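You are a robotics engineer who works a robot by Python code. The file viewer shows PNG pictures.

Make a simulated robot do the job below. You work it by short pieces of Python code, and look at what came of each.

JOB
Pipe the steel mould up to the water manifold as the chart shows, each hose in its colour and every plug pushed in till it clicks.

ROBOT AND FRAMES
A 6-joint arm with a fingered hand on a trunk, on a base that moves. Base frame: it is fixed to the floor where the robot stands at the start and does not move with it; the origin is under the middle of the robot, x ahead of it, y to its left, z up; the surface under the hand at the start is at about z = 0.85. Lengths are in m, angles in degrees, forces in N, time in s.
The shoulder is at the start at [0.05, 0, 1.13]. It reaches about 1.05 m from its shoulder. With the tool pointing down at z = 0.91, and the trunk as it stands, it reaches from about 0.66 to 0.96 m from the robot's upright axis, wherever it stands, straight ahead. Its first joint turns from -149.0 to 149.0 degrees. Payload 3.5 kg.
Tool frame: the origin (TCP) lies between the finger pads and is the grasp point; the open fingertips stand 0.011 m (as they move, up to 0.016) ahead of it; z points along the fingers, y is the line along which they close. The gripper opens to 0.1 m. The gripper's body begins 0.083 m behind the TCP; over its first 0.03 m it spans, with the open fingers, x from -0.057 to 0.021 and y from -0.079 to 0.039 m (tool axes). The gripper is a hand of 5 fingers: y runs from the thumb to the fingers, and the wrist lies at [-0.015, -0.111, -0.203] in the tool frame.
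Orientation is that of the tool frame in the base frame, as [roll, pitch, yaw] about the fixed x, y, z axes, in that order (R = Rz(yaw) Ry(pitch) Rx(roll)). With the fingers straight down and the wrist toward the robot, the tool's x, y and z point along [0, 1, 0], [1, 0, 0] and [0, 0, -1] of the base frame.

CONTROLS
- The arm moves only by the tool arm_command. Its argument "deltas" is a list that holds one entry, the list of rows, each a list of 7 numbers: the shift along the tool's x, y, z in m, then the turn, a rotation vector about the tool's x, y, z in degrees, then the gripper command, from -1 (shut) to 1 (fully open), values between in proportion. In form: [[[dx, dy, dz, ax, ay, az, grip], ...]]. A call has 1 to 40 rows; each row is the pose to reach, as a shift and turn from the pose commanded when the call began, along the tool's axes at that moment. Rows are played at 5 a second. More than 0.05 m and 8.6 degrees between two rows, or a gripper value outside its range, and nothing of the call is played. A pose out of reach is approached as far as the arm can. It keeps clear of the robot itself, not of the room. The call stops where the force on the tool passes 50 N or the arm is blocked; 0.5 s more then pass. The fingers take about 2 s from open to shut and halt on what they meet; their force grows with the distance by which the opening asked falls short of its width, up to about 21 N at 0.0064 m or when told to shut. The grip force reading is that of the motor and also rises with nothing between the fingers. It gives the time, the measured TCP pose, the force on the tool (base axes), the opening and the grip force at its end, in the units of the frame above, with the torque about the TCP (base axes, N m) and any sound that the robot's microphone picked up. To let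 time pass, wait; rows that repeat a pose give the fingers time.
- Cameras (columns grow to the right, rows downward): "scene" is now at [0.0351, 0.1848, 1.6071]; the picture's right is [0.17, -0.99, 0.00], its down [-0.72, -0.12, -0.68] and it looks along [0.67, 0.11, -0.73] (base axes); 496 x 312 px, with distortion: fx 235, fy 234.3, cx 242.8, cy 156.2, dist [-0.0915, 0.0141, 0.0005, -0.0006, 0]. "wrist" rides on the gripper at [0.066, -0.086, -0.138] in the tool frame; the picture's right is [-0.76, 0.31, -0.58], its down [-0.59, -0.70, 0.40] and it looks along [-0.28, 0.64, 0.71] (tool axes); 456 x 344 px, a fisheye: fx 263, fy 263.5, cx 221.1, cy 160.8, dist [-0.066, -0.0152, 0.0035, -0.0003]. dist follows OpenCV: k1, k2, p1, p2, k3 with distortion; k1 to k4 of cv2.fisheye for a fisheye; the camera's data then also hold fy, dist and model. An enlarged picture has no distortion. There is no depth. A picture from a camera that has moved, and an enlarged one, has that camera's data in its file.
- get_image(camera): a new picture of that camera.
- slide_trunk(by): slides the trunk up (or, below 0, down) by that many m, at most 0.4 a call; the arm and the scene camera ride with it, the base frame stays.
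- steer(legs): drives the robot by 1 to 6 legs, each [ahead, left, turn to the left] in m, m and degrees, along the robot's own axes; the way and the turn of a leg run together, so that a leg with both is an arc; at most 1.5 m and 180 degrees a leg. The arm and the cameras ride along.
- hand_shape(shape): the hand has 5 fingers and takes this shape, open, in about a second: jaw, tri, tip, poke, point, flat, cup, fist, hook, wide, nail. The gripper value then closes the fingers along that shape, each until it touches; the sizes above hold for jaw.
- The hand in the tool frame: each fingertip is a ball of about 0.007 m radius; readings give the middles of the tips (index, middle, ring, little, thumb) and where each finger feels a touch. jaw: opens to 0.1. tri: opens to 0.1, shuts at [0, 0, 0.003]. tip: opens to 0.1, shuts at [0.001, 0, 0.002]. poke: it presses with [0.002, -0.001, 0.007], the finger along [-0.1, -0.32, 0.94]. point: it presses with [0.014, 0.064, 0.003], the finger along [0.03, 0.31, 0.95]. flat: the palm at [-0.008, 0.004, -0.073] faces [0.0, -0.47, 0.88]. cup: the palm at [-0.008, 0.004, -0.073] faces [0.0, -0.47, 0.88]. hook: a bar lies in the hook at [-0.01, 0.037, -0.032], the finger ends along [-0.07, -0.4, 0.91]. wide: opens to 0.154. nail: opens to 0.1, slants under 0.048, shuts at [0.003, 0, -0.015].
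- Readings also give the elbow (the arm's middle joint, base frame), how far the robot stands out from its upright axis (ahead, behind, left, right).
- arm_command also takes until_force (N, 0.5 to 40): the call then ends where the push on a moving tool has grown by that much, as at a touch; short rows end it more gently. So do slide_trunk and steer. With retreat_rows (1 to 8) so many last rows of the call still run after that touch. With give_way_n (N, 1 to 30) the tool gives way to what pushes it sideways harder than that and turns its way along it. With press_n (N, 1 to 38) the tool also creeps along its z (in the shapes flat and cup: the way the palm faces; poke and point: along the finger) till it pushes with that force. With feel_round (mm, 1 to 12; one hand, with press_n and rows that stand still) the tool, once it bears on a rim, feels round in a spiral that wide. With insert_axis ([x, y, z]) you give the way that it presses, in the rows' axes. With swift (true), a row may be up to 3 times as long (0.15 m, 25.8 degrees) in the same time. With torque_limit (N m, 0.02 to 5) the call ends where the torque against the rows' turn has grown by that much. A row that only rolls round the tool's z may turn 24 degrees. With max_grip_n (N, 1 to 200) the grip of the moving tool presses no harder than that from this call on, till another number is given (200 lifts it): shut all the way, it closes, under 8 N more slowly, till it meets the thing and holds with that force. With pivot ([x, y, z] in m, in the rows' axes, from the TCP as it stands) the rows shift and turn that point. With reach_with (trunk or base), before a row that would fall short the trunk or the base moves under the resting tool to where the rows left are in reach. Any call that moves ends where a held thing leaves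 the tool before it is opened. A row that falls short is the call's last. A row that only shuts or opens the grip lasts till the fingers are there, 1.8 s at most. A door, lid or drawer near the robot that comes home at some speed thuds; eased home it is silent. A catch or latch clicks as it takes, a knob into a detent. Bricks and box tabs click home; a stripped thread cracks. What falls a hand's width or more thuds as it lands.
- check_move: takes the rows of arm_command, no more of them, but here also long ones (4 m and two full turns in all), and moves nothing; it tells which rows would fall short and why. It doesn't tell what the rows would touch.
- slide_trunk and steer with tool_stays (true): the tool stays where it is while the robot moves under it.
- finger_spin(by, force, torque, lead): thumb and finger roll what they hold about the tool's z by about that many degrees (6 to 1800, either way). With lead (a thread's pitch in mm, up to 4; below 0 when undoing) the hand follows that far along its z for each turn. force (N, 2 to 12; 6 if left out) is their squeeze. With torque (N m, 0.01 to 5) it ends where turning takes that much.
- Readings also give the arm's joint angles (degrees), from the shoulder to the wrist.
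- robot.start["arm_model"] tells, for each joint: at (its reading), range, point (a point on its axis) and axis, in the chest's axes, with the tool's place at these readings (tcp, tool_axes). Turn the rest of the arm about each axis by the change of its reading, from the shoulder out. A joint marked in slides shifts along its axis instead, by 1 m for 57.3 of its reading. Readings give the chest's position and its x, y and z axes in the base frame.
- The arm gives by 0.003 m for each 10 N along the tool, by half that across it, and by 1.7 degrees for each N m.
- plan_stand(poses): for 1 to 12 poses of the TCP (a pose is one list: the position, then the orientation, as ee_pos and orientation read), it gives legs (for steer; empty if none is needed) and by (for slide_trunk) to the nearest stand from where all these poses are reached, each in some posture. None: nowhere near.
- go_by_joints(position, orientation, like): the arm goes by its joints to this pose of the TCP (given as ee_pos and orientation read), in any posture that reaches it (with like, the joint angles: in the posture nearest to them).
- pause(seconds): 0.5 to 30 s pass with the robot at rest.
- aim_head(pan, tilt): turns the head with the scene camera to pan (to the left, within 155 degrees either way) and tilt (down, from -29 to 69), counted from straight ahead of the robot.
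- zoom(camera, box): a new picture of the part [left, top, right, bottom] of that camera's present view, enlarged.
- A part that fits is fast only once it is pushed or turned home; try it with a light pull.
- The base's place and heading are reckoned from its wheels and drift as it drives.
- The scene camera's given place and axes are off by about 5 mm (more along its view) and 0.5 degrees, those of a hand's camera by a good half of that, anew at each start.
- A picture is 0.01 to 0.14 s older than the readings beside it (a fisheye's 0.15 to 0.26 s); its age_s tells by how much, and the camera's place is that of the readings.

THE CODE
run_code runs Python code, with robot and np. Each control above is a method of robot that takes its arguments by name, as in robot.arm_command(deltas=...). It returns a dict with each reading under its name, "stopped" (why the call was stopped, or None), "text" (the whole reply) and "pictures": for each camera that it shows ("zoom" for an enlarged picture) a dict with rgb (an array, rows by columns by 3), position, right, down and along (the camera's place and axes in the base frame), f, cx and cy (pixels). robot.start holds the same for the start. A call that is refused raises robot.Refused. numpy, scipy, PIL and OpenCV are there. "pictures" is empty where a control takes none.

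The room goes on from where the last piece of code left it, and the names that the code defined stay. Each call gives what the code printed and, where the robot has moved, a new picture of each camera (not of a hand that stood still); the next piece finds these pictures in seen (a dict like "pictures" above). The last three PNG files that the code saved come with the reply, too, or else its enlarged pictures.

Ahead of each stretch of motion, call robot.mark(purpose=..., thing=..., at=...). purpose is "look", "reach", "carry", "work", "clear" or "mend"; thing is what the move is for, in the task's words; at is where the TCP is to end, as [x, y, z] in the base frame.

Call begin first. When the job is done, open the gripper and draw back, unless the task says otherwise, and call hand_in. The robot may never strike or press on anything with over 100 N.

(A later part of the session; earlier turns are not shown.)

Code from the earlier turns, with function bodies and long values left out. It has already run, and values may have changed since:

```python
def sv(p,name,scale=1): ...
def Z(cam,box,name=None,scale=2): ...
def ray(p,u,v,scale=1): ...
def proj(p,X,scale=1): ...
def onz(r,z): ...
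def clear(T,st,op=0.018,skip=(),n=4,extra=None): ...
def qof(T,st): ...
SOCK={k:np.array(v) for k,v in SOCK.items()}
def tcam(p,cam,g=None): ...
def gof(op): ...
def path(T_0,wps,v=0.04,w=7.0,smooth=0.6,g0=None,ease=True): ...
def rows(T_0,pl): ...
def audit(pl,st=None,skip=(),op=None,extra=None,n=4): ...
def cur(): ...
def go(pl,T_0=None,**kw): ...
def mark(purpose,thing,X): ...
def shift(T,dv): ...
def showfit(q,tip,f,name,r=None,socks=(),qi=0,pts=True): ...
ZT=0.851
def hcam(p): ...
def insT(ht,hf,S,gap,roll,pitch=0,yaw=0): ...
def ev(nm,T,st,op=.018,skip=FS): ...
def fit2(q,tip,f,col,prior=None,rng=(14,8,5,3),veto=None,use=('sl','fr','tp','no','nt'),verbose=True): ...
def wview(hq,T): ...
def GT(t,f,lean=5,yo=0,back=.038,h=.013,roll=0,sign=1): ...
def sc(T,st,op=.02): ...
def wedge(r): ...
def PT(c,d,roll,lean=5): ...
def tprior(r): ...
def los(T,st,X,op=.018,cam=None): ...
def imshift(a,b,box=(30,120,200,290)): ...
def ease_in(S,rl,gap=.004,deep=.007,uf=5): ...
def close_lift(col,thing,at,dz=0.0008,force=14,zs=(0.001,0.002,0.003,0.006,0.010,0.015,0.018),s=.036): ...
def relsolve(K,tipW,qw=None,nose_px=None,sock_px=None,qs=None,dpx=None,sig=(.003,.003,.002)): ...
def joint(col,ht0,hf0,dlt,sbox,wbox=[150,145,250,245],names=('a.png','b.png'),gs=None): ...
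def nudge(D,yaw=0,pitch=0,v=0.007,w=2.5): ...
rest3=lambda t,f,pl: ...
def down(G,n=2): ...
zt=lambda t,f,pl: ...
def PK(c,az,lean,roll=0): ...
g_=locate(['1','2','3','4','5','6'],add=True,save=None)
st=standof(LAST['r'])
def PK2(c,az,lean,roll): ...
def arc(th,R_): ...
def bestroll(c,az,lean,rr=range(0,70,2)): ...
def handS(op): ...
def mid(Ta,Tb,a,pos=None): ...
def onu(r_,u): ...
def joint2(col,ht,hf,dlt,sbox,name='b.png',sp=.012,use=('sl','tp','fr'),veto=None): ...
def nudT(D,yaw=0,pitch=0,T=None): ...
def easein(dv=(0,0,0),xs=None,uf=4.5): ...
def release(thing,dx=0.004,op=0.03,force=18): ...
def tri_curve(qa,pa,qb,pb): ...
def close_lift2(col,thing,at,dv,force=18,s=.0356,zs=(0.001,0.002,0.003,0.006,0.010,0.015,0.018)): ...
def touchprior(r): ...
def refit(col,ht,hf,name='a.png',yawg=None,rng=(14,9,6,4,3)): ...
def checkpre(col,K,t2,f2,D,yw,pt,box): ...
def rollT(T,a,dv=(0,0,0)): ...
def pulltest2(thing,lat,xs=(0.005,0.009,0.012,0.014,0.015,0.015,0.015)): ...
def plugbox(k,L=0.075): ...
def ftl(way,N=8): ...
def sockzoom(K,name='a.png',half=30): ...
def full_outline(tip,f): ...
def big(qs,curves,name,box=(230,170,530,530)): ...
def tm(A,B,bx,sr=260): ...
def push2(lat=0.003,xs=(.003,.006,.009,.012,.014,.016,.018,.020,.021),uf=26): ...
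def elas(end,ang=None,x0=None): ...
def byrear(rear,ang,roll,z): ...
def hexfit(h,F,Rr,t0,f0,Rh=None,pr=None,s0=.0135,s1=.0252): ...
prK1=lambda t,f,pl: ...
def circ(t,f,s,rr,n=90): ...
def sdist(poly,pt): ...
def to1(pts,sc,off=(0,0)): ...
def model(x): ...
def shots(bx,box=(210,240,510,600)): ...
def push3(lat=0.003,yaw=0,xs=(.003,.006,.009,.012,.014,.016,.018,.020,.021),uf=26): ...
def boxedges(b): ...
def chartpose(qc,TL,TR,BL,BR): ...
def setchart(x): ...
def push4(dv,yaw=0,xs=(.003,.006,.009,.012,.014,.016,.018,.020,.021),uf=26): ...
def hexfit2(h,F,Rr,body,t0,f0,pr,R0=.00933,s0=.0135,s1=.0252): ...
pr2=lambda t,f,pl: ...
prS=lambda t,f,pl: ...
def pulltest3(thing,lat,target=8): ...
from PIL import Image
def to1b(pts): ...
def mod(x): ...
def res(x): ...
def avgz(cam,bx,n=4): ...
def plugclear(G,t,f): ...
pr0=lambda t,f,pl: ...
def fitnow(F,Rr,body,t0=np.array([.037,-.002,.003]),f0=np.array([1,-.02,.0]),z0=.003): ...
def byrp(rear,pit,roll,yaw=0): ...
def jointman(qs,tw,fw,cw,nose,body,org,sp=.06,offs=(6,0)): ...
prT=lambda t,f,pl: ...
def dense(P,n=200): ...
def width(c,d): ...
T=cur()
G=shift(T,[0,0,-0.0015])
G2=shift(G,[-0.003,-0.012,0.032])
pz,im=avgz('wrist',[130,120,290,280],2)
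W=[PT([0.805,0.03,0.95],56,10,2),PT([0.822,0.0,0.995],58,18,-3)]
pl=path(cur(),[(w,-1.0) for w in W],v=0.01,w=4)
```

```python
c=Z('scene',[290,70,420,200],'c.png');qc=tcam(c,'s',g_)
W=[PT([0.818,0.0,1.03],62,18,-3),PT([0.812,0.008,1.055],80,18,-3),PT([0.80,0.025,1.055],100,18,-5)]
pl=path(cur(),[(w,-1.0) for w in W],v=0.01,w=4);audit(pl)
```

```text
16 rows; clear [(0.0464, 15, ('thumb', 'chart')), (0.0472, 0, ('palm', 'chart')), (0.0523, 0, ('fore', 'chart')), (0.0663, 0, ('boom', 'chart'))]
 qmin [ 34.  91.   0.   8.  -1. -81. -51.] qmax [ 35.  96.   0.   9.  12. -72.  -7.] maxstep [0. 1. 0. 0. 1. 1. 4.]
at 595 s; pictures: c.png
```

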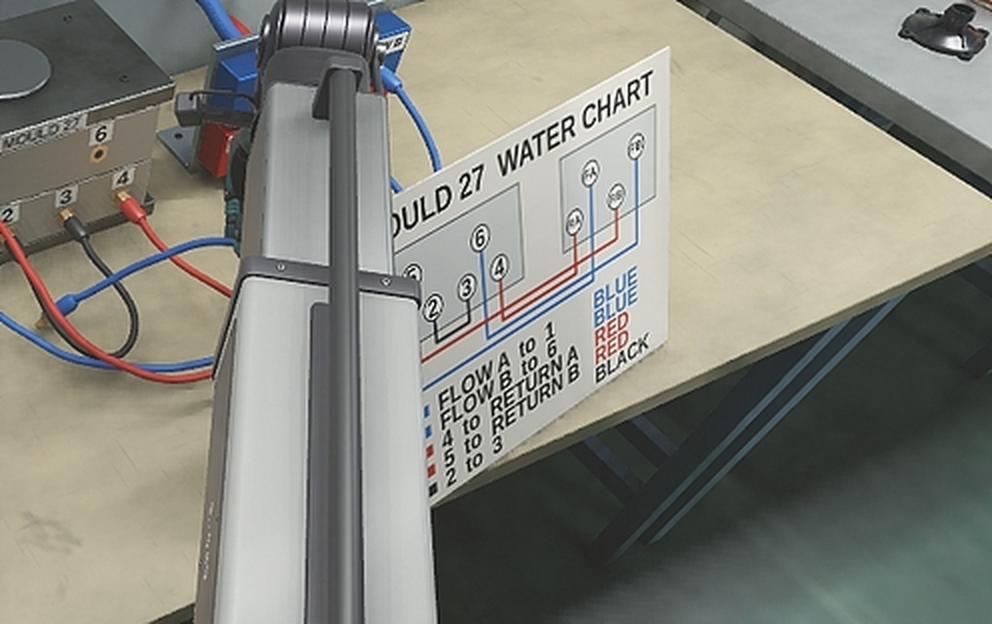

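```python
x=chartpose(qc,None,(669,47),None,(667,343))
pl=path(cur(),[(PT([0.818,-0.003,1.03],60,18,-2),-1.0),(PT([0.814,0.0,1.055],66,18,0),-1.0)],v=0.009,w=4)
r=go(pl,until_force=4)
Image.fromarray(robot.get_image(camera='wrist')['pictures']['wrist']['rgb']).resize((912,688),Image.LANCZOS).save('b.png')
a=Z('scene',[215,60,375,170],'a.png');qa=tcam(a,'s',g_)
```

```text
centre shift [-0.0411  0.0201] turn 9.5 res [ 0.6  1.1 -0.7 -1. ]
corners [[0.703, 0.019, 1.114], [0.772, -0.395, 1.115], [0.556, -0.006, 0.853], [0.625, -0.42, 0.853]] corner shifts [0.082 0.035 0.075 0.011]
tcp [ 0.8144 -0.0001  1.0545] F [ 0.1 -0.6 -2.9] {'stopped': None, 'clock': 598.3, 'torque': [-0.01, 0.01, -0.02], 'opening': 0.0022, 'gripper_force': 13.6, "joints allow a turn about the tool's z of": [100.0, -40.0]} q [35.4, 96.1, 0.0, 8.8, 4.9, -77.7, -15.3] chestz 1.2134
  tips [[0.0086, 0.012, 0.0029], [-0.007, 0.0079, 0.0062], [0.0025, -0.0103, 0.0042]]
at 599 s; pictures: scene, wrist, b.png, a.png
```

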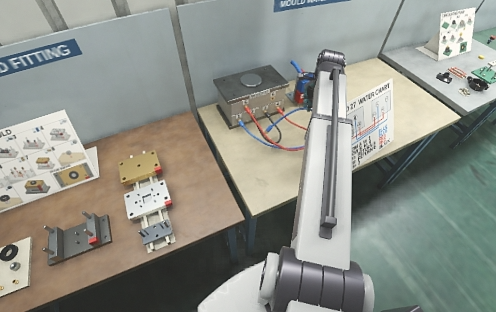

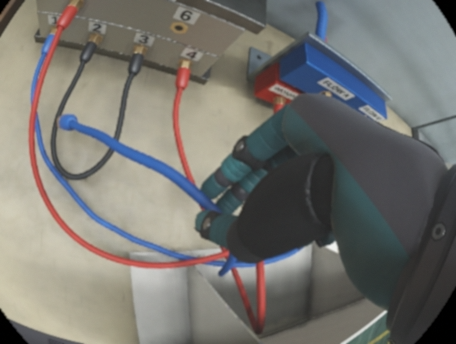

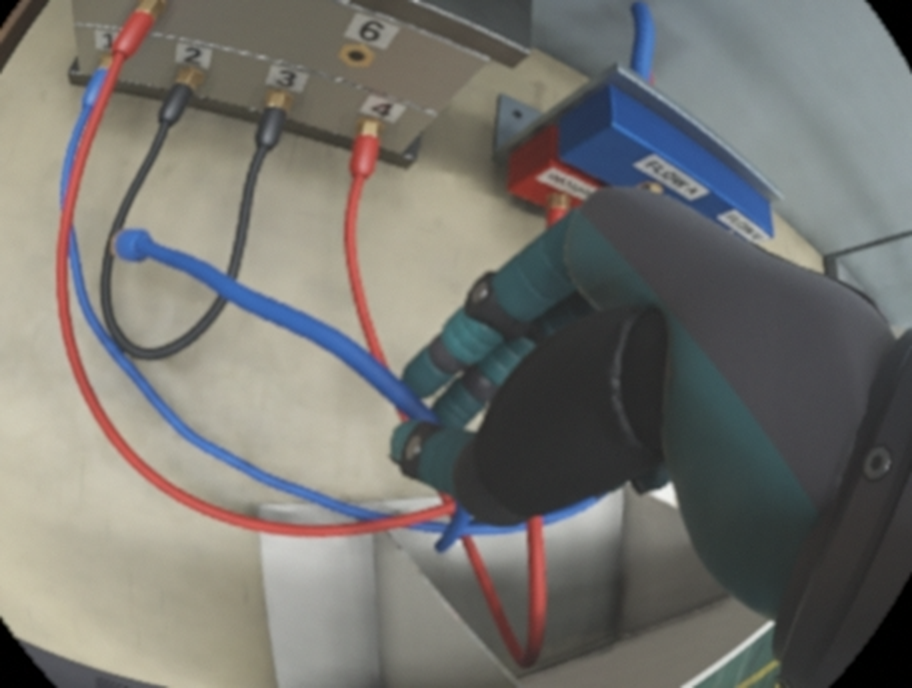

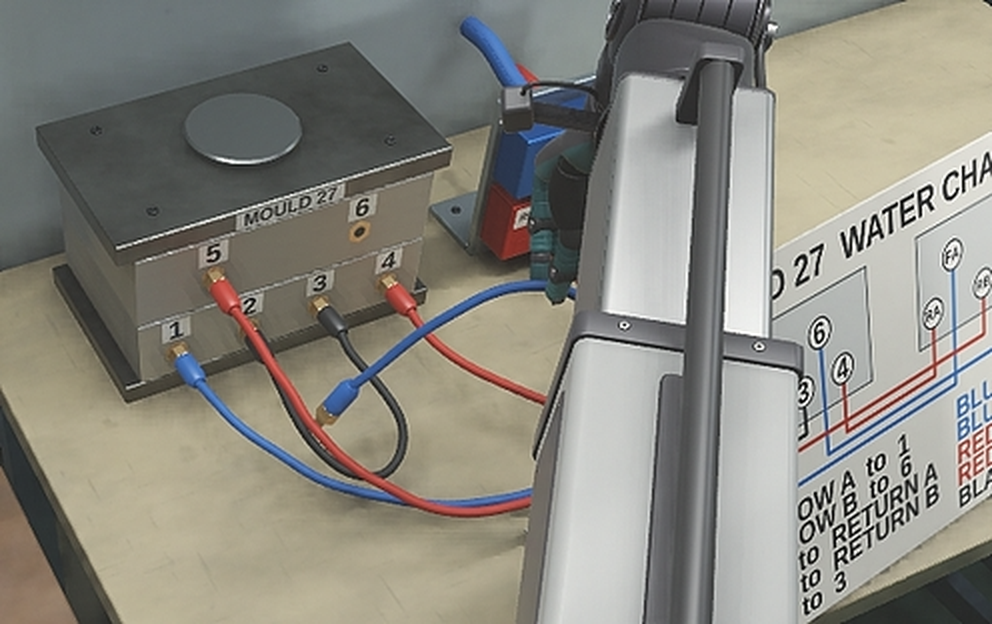

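```python
full=robot.get_image(camera='wrist')['pictures']['wrist'];qF=wview(hcam(full),cur())
def tri2(r1,r2):
    (o1,d1),(o2,d2)=r1,r2;A=np.stack([d1,-d2],1);s=np.linalg.lstsq(A,o2-o1,rcond=None)[0];a,b=o1+d1*s[0],o2+d2*s[1];return (a+b)/2,np.linalg.norm(a-b)
print('rear',tri2(ray(qa,354,386,2),ray(qF,150,245,2)),'tip',tri2(ray(qa,320,423,2),ray(qF,116,248,2)))
R2w=dense([(118,60),(82,150),(65,260),(75,370),(120,455),(200,510),(300,528),(380,522),(450,507)])
def tri_curve2(qa,pa,qb,PB):
    o=[]
    for c_ in pa:
        oo,d=ray(qa,*c_,2);X=np.array([oo+d*(z-oo[2])/d[2] for z in np.linspace(ZT,ZT+.15,600)]);uv=proj(qb,X)*2+.5
        dd=np.linalg.norm(uv[:,None]-PB[None],axis=2);i,j=np.unravel_index(dd.argmin(),dd.shape);o.append(np.r_[X[i],dd[i,j]])
    return np.array(o)
print(tri_curve2(qa,[(260,350),(290,402),(330,450),(375,483),(420,503),(470,511),(525,505)],qF,R2w))
B1w=dense([(85,110),(66,190),(78,290),(110,350),(160,405),(200,445),(280,485),(380,520),(440,528)])
print(tri_curve2(qa,[(225,418),(280,453),(340,485),(390,498),(480,503),(525,494)],qF,B1w))
```

```text
rear (array([0.8799, 0.1198, 0.9396]), np.float64(0.0003074500014540582)) tip (array([0.8823, 0.1468, 0.9064]), np.float64(1.9144000973281566e-05))
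[[0.9325 0.1786 0.9577 1.1322]
 [0.886  0.1747 0.9399 0.0296]
 [0.8377 0.1638 0.9266 0.4067]
 [0.7983 0.1451 0.9194 1.518 ]
 [0.7706 0.1202 0.9126 1.0551]
 [0.7513 0.086  0.9063 1.4391]
 [0.7426 0.0394 0.8991 0.4219]]
[[0.9329 0.2085 0.8916 1.2623]
 [0.8782 0.185  0.8921 0.4674]
 [0.8354 0.1516 0.8805 0.2669]
 [0.8114 0.1177 0.8728 0.9324]
 [0.7756 0.0544 0.873  0.7455]
 [0.7665 0.0177 0.8755 0.6859]]
at 600 s; pictures: none, as the robot has not moved
```

```python
setchart([-0.0385,0.0203,9.0])
W=[PT([0.814,0.0,1.058],70,18,22),PT([0.81,0.005,1.06],90,18,28),PT([0.80,0.018,1.055],112,18,26)]
pl=path(cur(),[(w,-1.0) for w in W],v=0.01,w=4);audit(pl)
print(robot.check_move(deltas=[rows(cur(),pl)])['text'][:150])
```

```text
18 rows; clear [(0.0396, 6, ('palm', 'chart')), (0.0478, 6, ('fore', 'chart')), (0.0517, 7, ('thumb', 'chart')), (0.066, 5, ('little', 'chart'))]
 qmin [  36.   93.    0.    9.    6. -103.  -50.] qmax [ 43.  96.   0.  13.  31. -78. -15.] maxstep [1. 0. 0. 0. 4. 2. 3.]
every row is in reach
fingertips at the last pose, as now bent (base frame): [[0.809, 0.087, 1.052], [0.808, 0.073, 1.044], [0.816, 0.031, 1.098], [0.
at 600 s; pictures: scene, wrist
```

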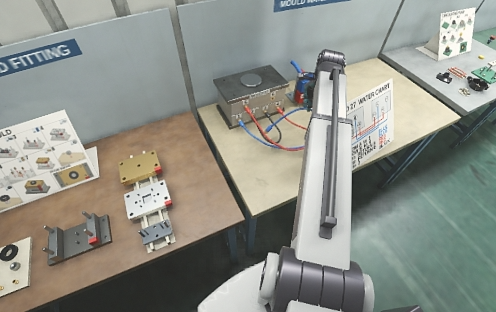

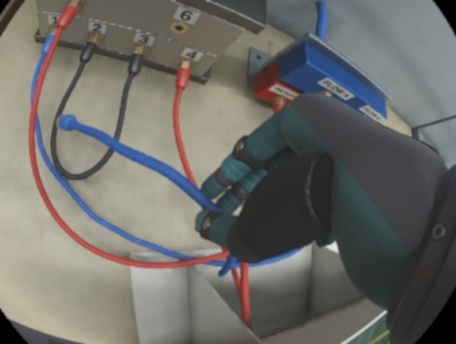

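```python
r=go(pl,until_force=4)
Image.fromarray(robot.get_image(camera='wrist')['pictures']['wrist']['rgb']).resize((912,688),Image.LANCZOS).save('b.png')
a=Z('scene',[215,70,375,180],'a.png');qa=tcam(a,'s',g_)
```

```text
tcp [0.8013 0.0169 1.0553] F [ 0.5 -1.2 -1.5] {'stopped': None, 'clock': 603.7, 'torque': [-0.02, -0.01, -0.05], 'opening': 0.0022, 'gripper_force': 13.9, "joints allow a turn about the tool's z of": [130.0, 0.0]} q [40.6, 93.4, 0.0, 13.4, 28.3, -103.2, -49.5] chestz 1.2134
  tips [[0.0081, 0.0121, 0.0035], [-0.0073, 0.0079, 0.0048], [0.0025, -0.0103, 0.0042]]
at 604 s; pictures: scene, wrist, b.png, a.png
```

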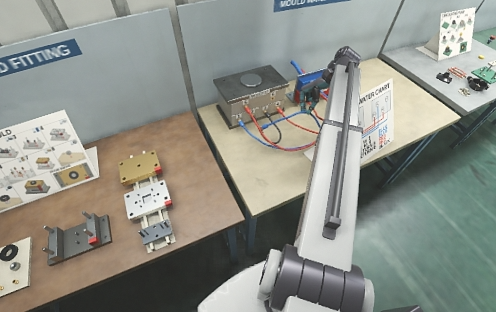

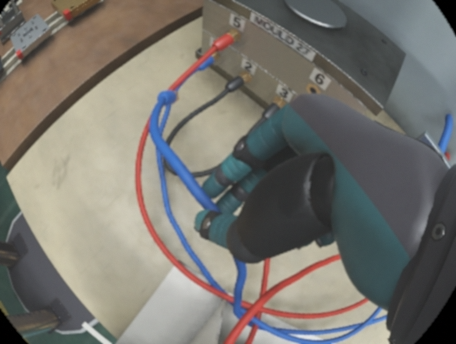

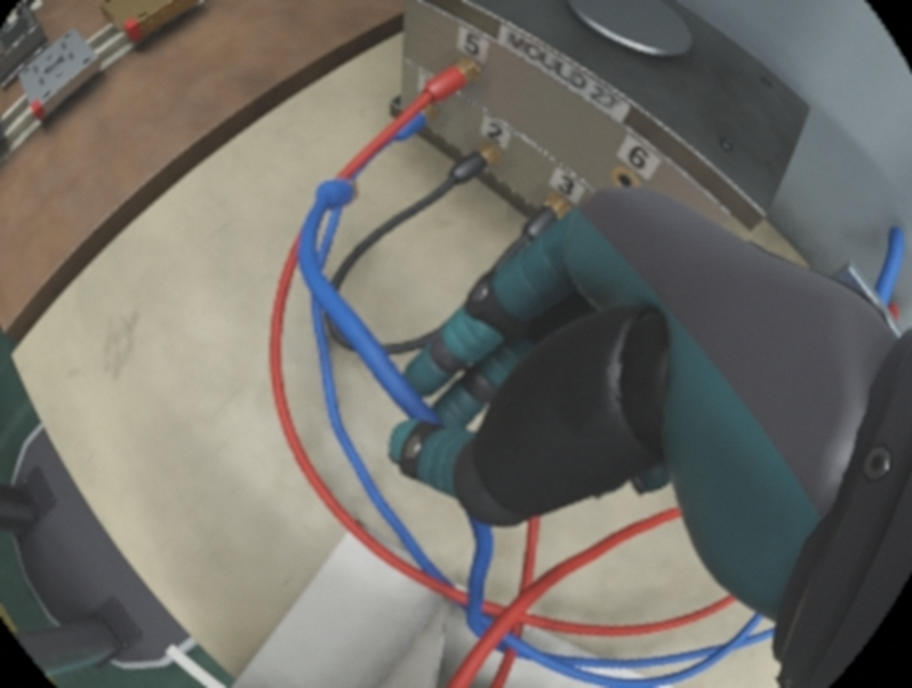

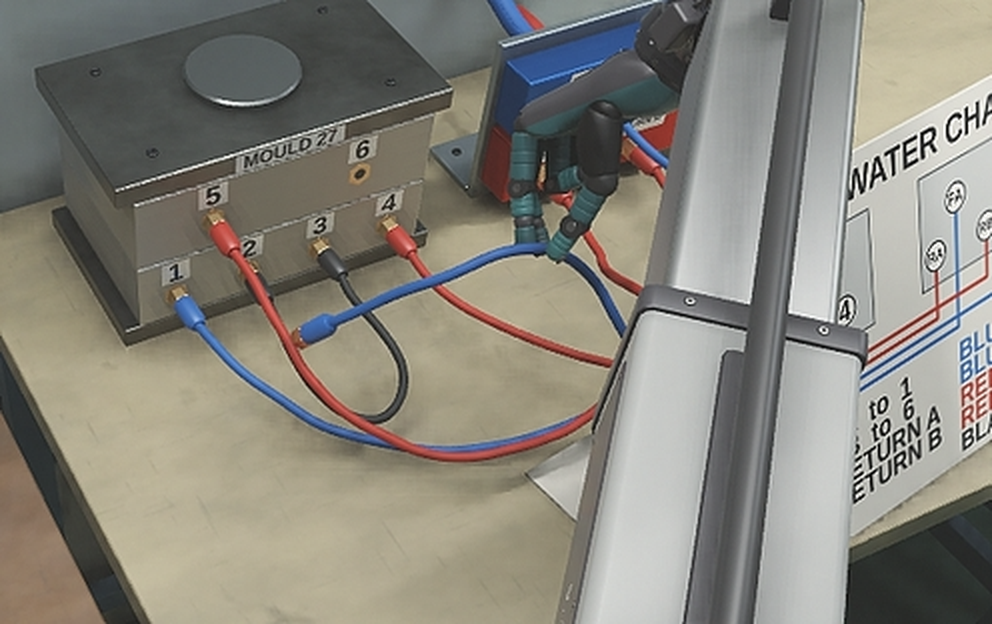

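```python
pz,im=avgz('wrist',[130,60,210,140],2);pz['rgb']=np.clip((im/255)**0.8*290,0,255).astype(np.uint8);sv(pz,'a.png',2);qP=wview(hcam(pz),cur())
ps,im=avgz('scene',[250,115,290,143],3);ps['rgb']=np.clip((im/255)**0.8*290,0,255).astype(np.uint8);sv(ps,'b.png',2);qS=tcam(ps,'s',g_)
pz,im=avgz('wrist',[200,230,400,344],2);pz['rgb']=np.clip((im/255)**0.8*290,0,255).astype(np.uint8);sv(pz,'c.png',2);qC=wview(hcam(pz),cur())
```

```text
at 604 s; pictures: a.png, b.png, c.png
```

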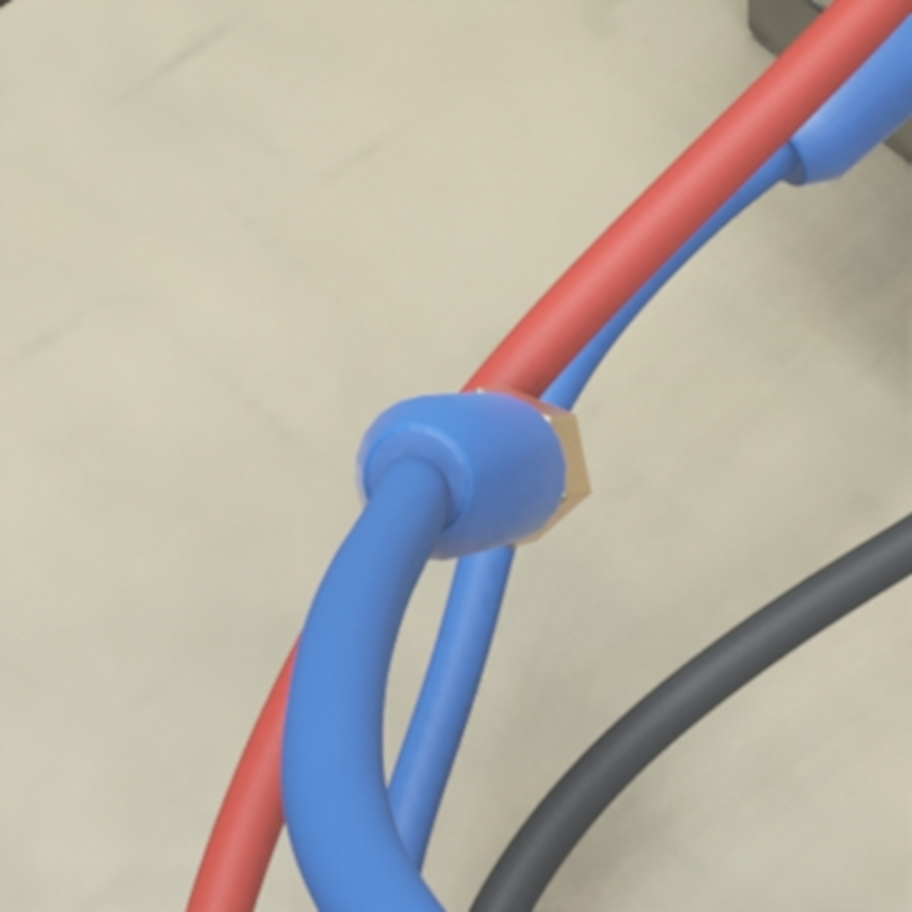

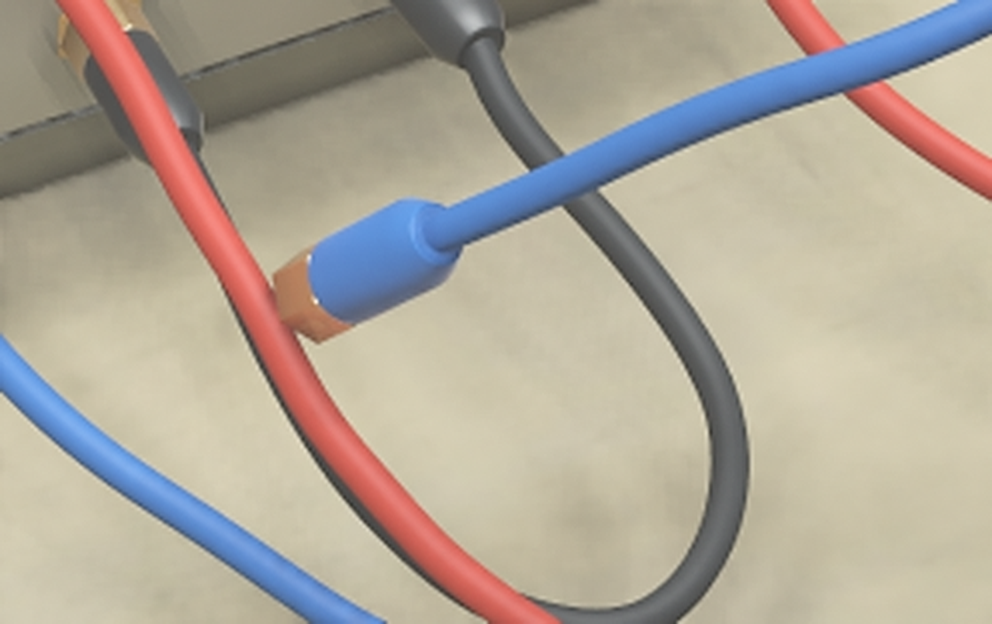

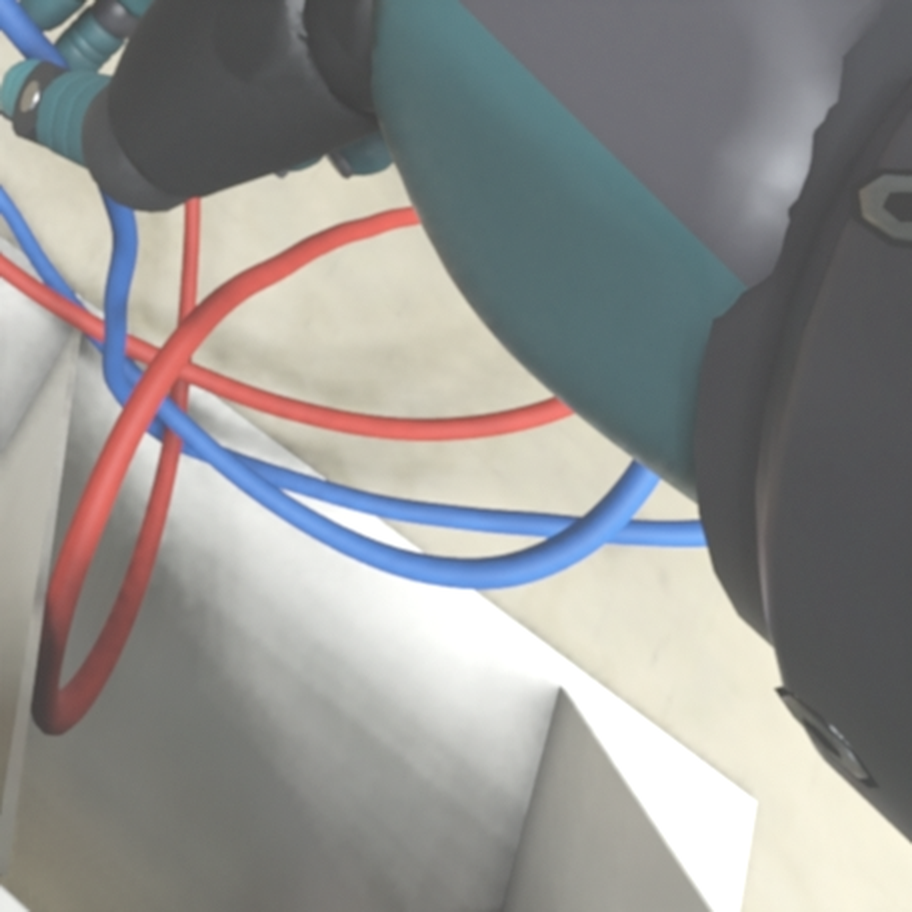

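```python
a_,e1=tri2(ray(qS,440,234,2),ray(qP,412,478,2));b_,e2=tri2(ray(qS,320,290,2),ray(qP,500,472,2));f_=(b_-a_)/np.linalg.norm(b_-a_);print(a_,b_,e1,e2,f_,a_+f_*.055)
full=robot.get_image(camera='wrist')['pictures']['wrist'];qF=wview(hcam(full),cur())
R2w=dense([(425,98),(350,170),(298,245),(276,330),(283,420),(320,490),(370,545),(440,590),(520,618),(620,630),(730,602)],400)
print(tri_curve2(qa,[(255,280),(295,358),(330,402),(375,432),(420,452),(470,456),(540,440),(595,412)],qF,R2w))
B1w=dense([(385,145),(335,220),(320,300),(328,390),(350,455),(400,525),(445,580),(500,625)],400)
print(tri_curve2(qa,[(225,360),(280,400),(340,432),(440,450),(500,446),(560,428)],qF,B1w))
```

```text
[0.8626 0.1532 0.9777] [0.883  0.1652 0.9481] 0.0009823239610667796 0.0007437085002212028 [ 0.5386  0.3162 -0.781 ] [0.8922 0.1706 0.9347]
[[ 0.9447  0.1772  0.9607  0.7729]
 [ 0.8745  0.1763  0.9369  0.9933]
 [ 0.834   0.1657  0.9211  0.7662]
 [ 0.7999  0.1435  0.9101  0.1823]
 [ 0.7738  0.1172  0.9008  0.3775]
 [ 0.7557  0.0824  0.8978  0.263 ]
 [ 0.7453  0.0247  0.8991  0.1567]
 [ 0.7497 -0.0301  0.9011  0.1999]]
[[ 0.9354  0.2073  0.8901  0.1976]
 [ 0.8806  0.1835  0.8843  0.3392]
 [ 0.8379  0.1499  0.8725  0.0257]
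 [ 0.7894  0.0838  0.8685  0.4896]
 [ 0.7726  0.0372  0.868   0.5289]
 [ 0.7641 -0.0139  0.874   0.5556]]
at 604 s; pictures: none, as the robot has not moved
```

```python
pl=path(cur(),[(PT([0.798,-0.002,1.074],110,18,30),-1.0)],v=0.006,w=3);audit(pl)
r=go(pl+[pl[-1]]*3,until_force=4)
Image.fromarray(robot.get_image(camera='wrist')['pictures']['wrist']['rgb']).resize((912,688),Image.LANCZOS).save('b.png')
a=Z('scene',[215,70,375,180],'a.png');qa=tcam(a,'s',g_)
```

```text
7 rows; clear [(0.0491, 6, ('thumb', 'chart')), (0.0657, 5, ('palm', 'chart')), (0.0669, 0, ('fore', 'chart')), (0.0754, 6, ('ring', 'chart'))]
 qmin [  41.   94.    0.   13.   29. -106.  -49.] qmax [  43.   94.    0.   14.   31. -103.  -46.] maxstep [0. 0. 0. 0. 0. 1. 1.]
tcp [ 0.7966 -0.0011  1.0739] F [-0.4 -0.7 -1.4] {'stopped': None, 'clock': 606.0, 'mean force': [-0.57, -0.08, -1.61], 'torque': [0.01, 0.0, -0.02], 'opening': 0.0022, 'gripper_force': 14.2, "joints allow a turn about the tool's z of": [120.0, 0.0]} q [42.5, 94.3, 0.0, 14.5, 30.3, -106.4, -46.6] chestz 1.2138
  tips [[0.0081, 0.0121, 0.0035], [-0.0073, 0.0079, 0.0048], [0.0025, -0.0103, 0.0042]]
at 607 s; pictures: scene, wrist, b.png, a.png
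```

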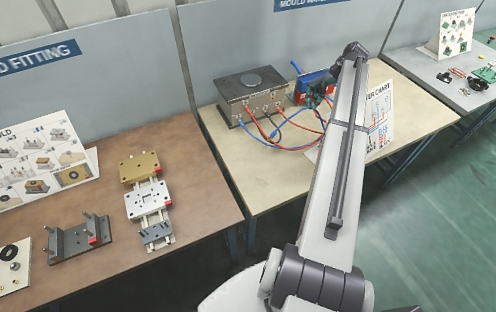

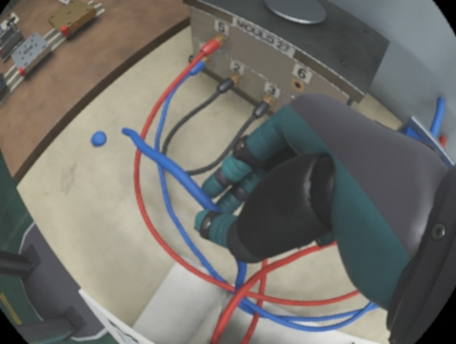

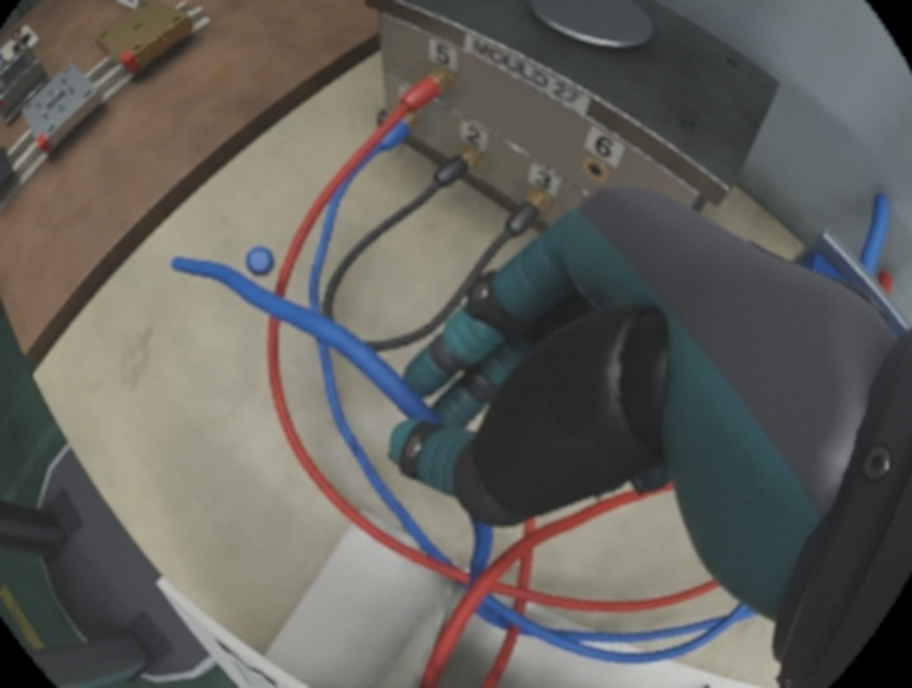

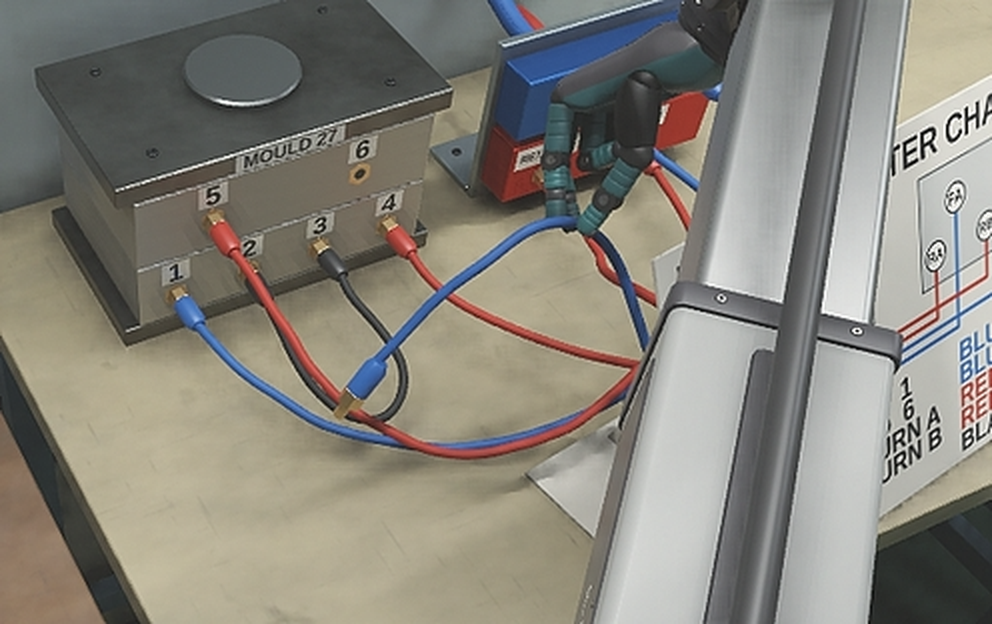

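```python
import time
time.sleep(2.0)
full=robot.get_image(camera='wrist')['pictures']['wrist'];qF=wview(hcam(full),cur());Image.fromarray(full['rgb']).resize((912,688),Image.LANCZOS).save('b.png')
a=Z('scene',[215,70,375,180],'a.png');qa=tcam(a,'s',g_)
```

```text
at 610 s; pictures: b.png, a.png
```

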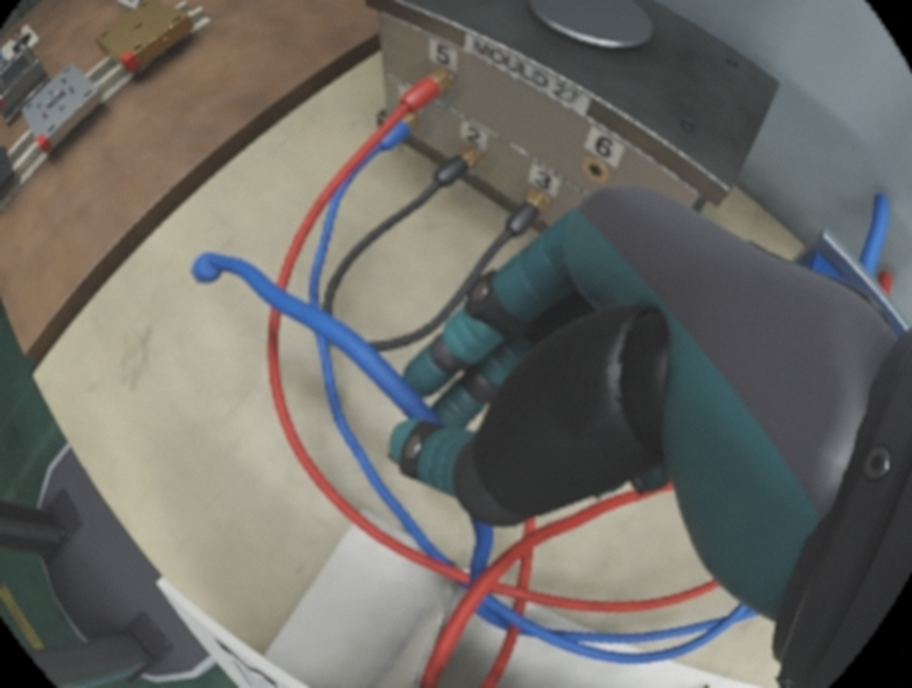

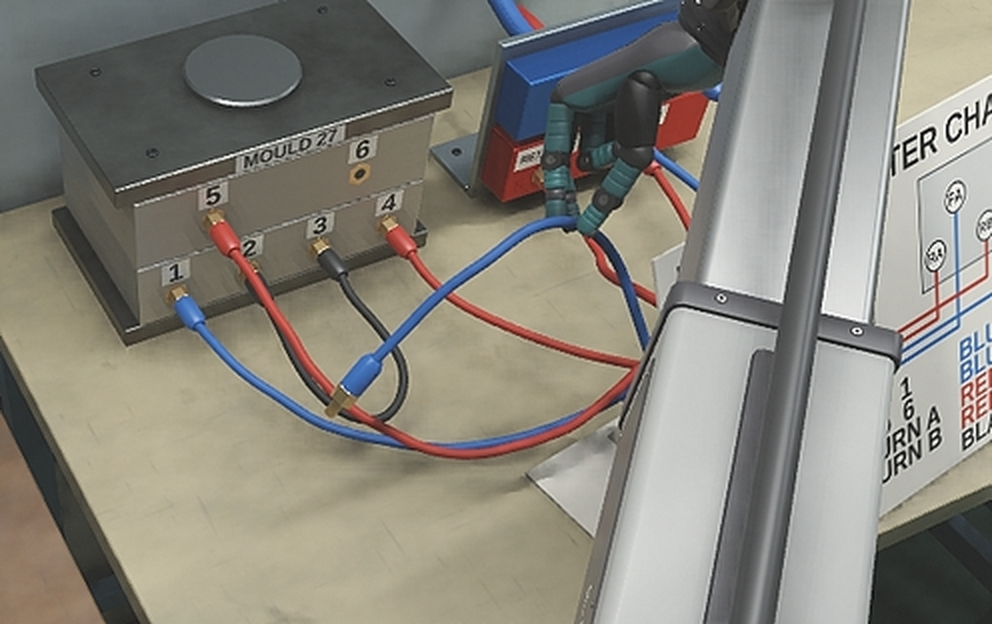

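```python
print('rear',tri2(ray(qa,377,357,2),ray(qF,210,264,2)),'tip',tri2(ray(qa,330,413,2),ray(qF,204,270,2)))
W=[PT([0.787,0.04,1.05],108,20,24),PT([0.775,0.075,1.0],103,22,8),PT([0.768,0.095,0.94],92,22,-12),PT([0.762,0.10,0.885],80,20,-16)]
for i,w in enumerate(W): ev(str(i),w,st)
pl=path(cur(),[(w,-1.0) for w in W],v=0.012,w=4);audit(pl)
```

```text
rear (array([0.7915, 0.1567, 1.0064]), np.float64(0.004402575261673796)) tip (array([0.7905, 0.1906, 0.9626]), np.float64(0.006124991801637313))
    0 [  40.   93.   12.   26. -101.  -46.] m 14.3 [(0.0462, 'thumb', 'chart'), (0.0557, 'palm', 'chart')]
    1 [ 35.  91.   7.  16. -86. -48.] m 28.5 [(0.0375, 'fore', 'chart'), (0.0428, 'palm', 'chart')]
    2 [ 28.  85.   3.   0. -67. -39.] m 17.1 [(0.0577, 'wrist', 'chart'), (0.0596, 'fore', 'chart')]
    3 [ 26.  79.   3.  -7. -58. -24.] m 14.3 [(0.0596, 'ring', 'table'), (0.0643, 'middle', 'foot')]
22 rows; clear [(0.0158, 21, ('index', 'table')), (0.0205, 21, ('middle', 'table')), (0.0293, 21, ('thumb', 'table')), (0.0345, 11, ('fore', 'chart'))]
 qmin [  26.   79.    0.    3.   -7. -106.  -47.] qmax [ 42.  94.   0.  14.  30. -58. -24.] maxstep [1. 1. 0. 1. 3. 4. 3.]
at 610 s; pictures: none, as the robot has not moved
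```

```python
W=[PT([0.792,0.06,1.06],106,18,28),PT([0.787,0.105,1.02],102,20,18),PT([0.778,0.112,0.97],95,20,4),PT([0.77,0.105,0.92],88,20,-10),PT([0.766,0.10,0.893],82,18,-12)]
pl=path(cur(),[(w,-1.0) for w in W],v=0.012,w=4);audit(pl)
cl=min(clear(G,st,n=1)[0][0] for G,_ in pl);print(cl)
if cl>0.015:
    mark('mend','blue hose (fallen plug): lay the plug on the free bench',W[-1][:3,3])
    r=go(pl,until_force=4)
    Image.fromarray(robot.get_image(camera='wrist')['pictures']['wrist']['rgb']).resize((912,688),Image.LANCZOS).save('b.png')
    a=Z('scene',[205,80,365,190],'a.png');qa=tcam(a,'s',g_)
```

```text
24 rows; clear [(0.0248, 23, ('index', 'table')), (0.0284, 23, ('middle', 'table')), (0.0367, 23, ('thumb', 'table')), (0.0432, 14, ('fore', 'chart'))]
 qmin [  27.   80.    0.    3.   -2. -106.  -47.] qmax [ 42.  94.   0.  14.  30. -58. -28.] maxstep [1. 1. 0. 1. 3. 3. 3.]
0.025
tcp [0.767  0.1024 0.8936] F [0.3 1.  0.4] {'stopped': None, 'clock': 620.4, 'torque': [0.0, -0.02, 0.0], 'opening': 0.0022, 'gripper_force': 13.9, "joints allow a turn about the tool's z of": [140.0, -60.0]} q [27.2, 79.7, 0.0, 2.9, -1.6, -58.4, -27.3] chestz 1.2139
  tips [[0.0081, 0.0121, 0.0035], [-0.0073, 0.0079, 0.0048], [0.0025, -0.0103, 0.0042]]
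at 620 s; pictures: scene, wrist, b.png, a.png
```

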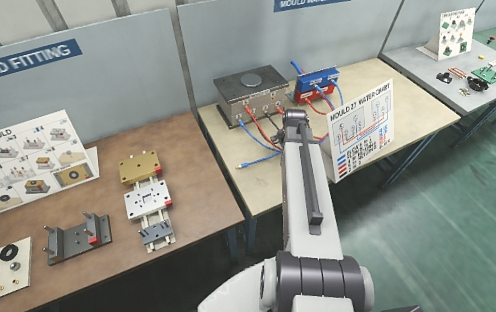

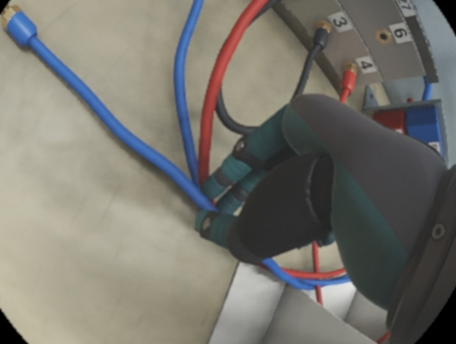

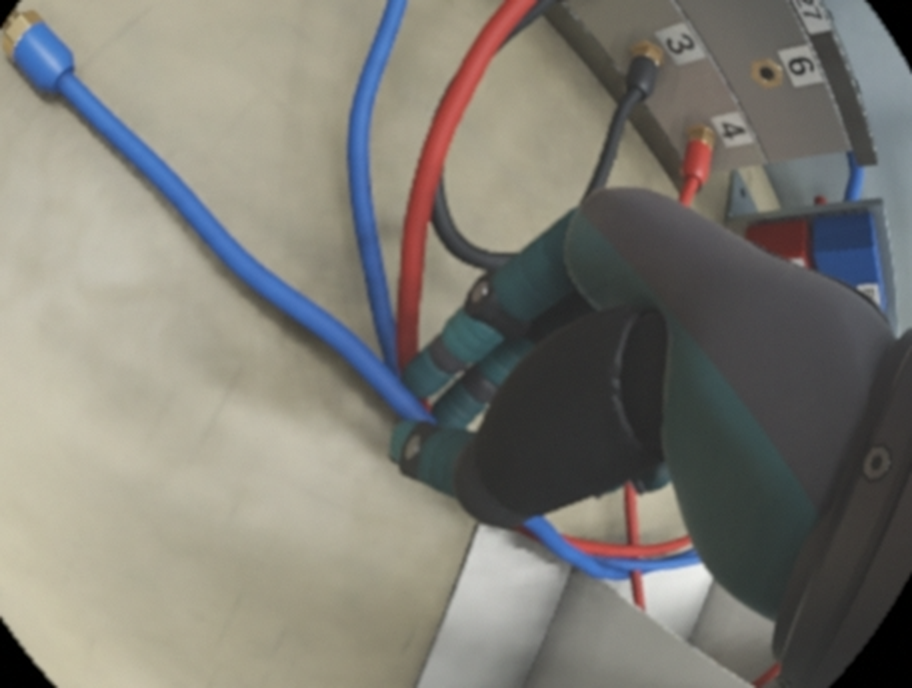

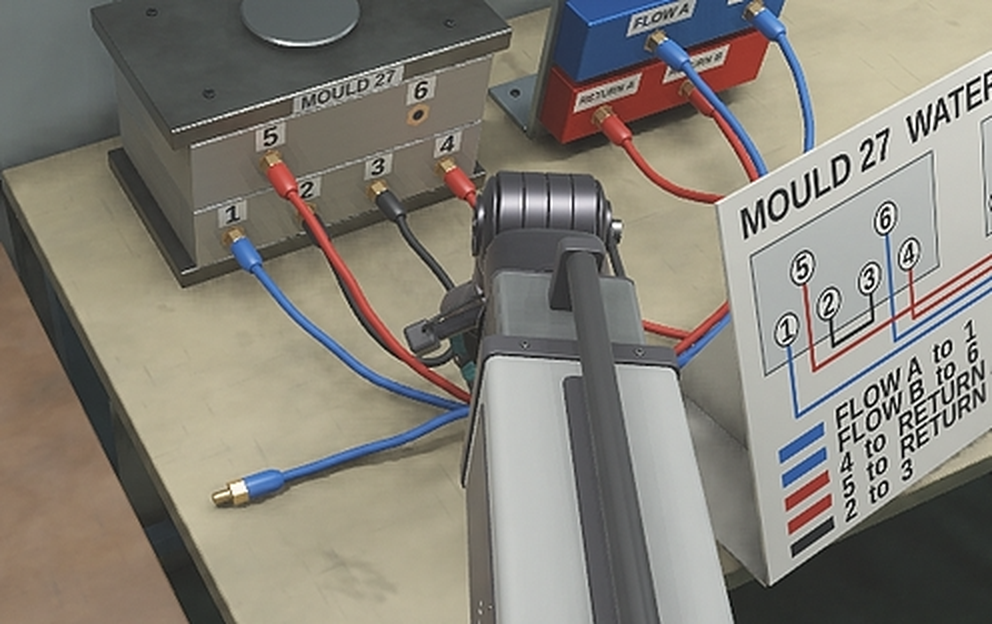

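```python
t0=onz(ray(qa,212,498,2),ZT+.009);r0=onz(ray(qa,282,477,2),ZT+.009);f0=(t0-r0)/np.linalg.norm(t0-r0);print(t0,r0,f0)
G=GT(t0,f0,lean=5,back=.035,h=.0097);ev('grasp',G,st)
T=cur();G1=shift(T,[0,0,-0.008]);mark('clear','blue hose',T[:3,3]+[0,0.02,0.04])
r=go([(G1,-1.0),(G1,gof(0.028)),(G1,gof(0.028))],T_0=T)
a=Z('scene',[205,80,365,190],'a.png');qa=tcam(a,'s',g_)
Image.fromarray(robot.get_image(camera='wrist')['pictures']['wrist']['rgb']).resize((912,688),Image.LANCZOS).save('b.png')
```

```text
[0.7993 0.3324 0.86  ] [0.7943 0.2753 0.86  ] [0.0872 0.9962 0.    ]
    grasp [ 14.  70.  -2.  20. -36. -23.] m -8.9 [(0.0341, 'ring', 'table'), (0.0453, 'little', 'table')]
tcp [0.7677 0.1012 0.8844] F [ 1.  -0.1 -1.1] {'stopped': None, 'clock': 622.1, 'mean force': [-0.06, 0.37, 0.28], 'torque': [-0.01, -0.02, -0.02], 'opening': 0.0296, 'gripper_force': 0.1, "joints allow a turn about the tool's z of": [140.0, -60.0]} q [27.2, 78.8, 0.0, 3.1, -1.7, -57.5, -27.2] chestz 1.2139
  tips [[0.0088, 0.02, 0.0036], [-0.0094, 0.0212, 0.004], [0.0004, -0.0219, 0.0017]]
at 622 s; pictures: scene, wrist, a.png, b.png
```

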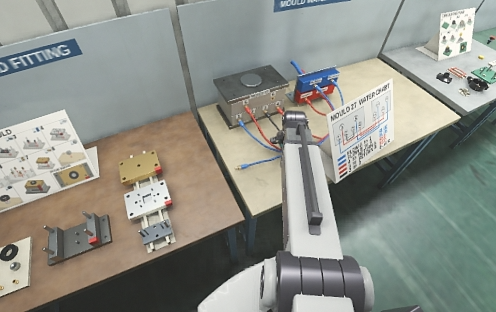

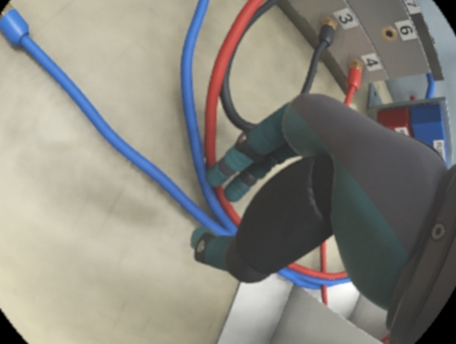

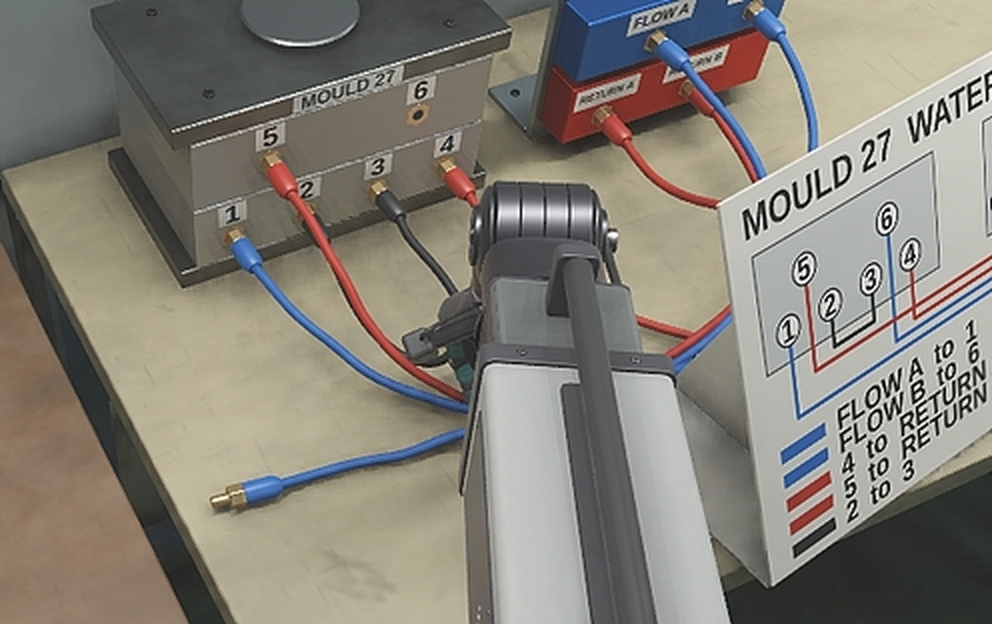

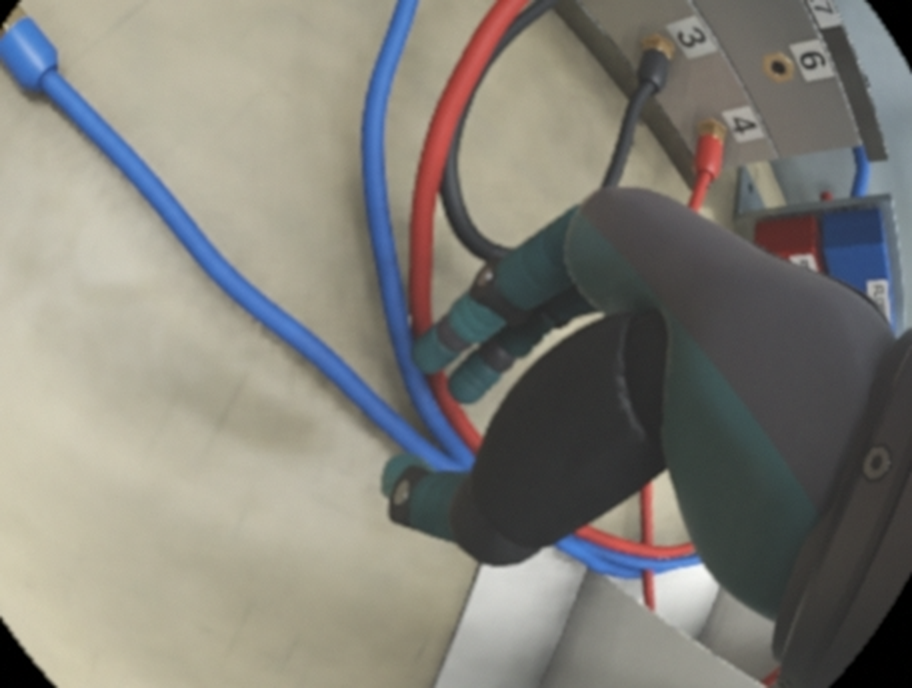

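```python
c2=Z('scene',[230,154,258,174]);q2=tcam(c2,'s',g_)
t0=onz(ray(qa,210,502,2),ZT+.009);r0=onz(ray(qa,282,484,2),ZT+.009);f0=(t0-r0)/np.linalg.norm(t0-r0)
tB,fB=fit2(q2,t0,f0,'blue',prior=prT,rng=(12,8,5,3));showfit(q2,tB,fB,'a.png')
G=GT(tB,fB,lean=5,back=.035,h=.0097)
htn,hfn_=np.array([.036,0,.006]),np.array([.996,0,.087])
for dz in(0,.06,.09,.12,.15):
    s2=(st[0],st[1],st[2],st[3]+dz);print(dz,'grasp',qof(G,s2).round(1),'hover',qof(shift(G,[0,0,.035]),s2)[3].round(1),'port',[qof(insT(htn,hfn_,SOCK['6'],-0.0245,ro),s2)[3].round(1) for ro in(28,32)])
```

```text
edges 78 rms 0.85 prior [-0.  -0.6] tip [0.7956 0.3335 0.8595] dir [ 0.1322  0.9911 -0.0176] ctr [0.7906 0.2959 0.8601]
0 grasp [ 13.3  69.6   0.   -2.2  17.  -34.5 -18.6] hover -2.8 port [np.float64(17.3), np.float64(17.8)]
0.06 grasp [ 13.3  62.7   0.   -0.8  20.6 -28.  -22.9] hover -1.7 port [np.float64(17.5), np.float64(18.0)]
0.09 grasp [ 13.3  59.5   0.    0.   23.  -25.  -25.5] hover -0.9 port [np.float64(17.7), np.float64(18.2)]
0.12 grasp [ 13.3  56.5   0.    0.9  25.8 -22.3 -28.6] hover -0.1 port [np.float64(18.0), np.float64(18.4)]
0.15 grasp [ 13.3  53.7   0.    1.9  29.2 -19.8 -32.2] hover 0.8 port [np.float64(18.3), np.float64(18.8)]
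at 622 s; pictures: a.png
```

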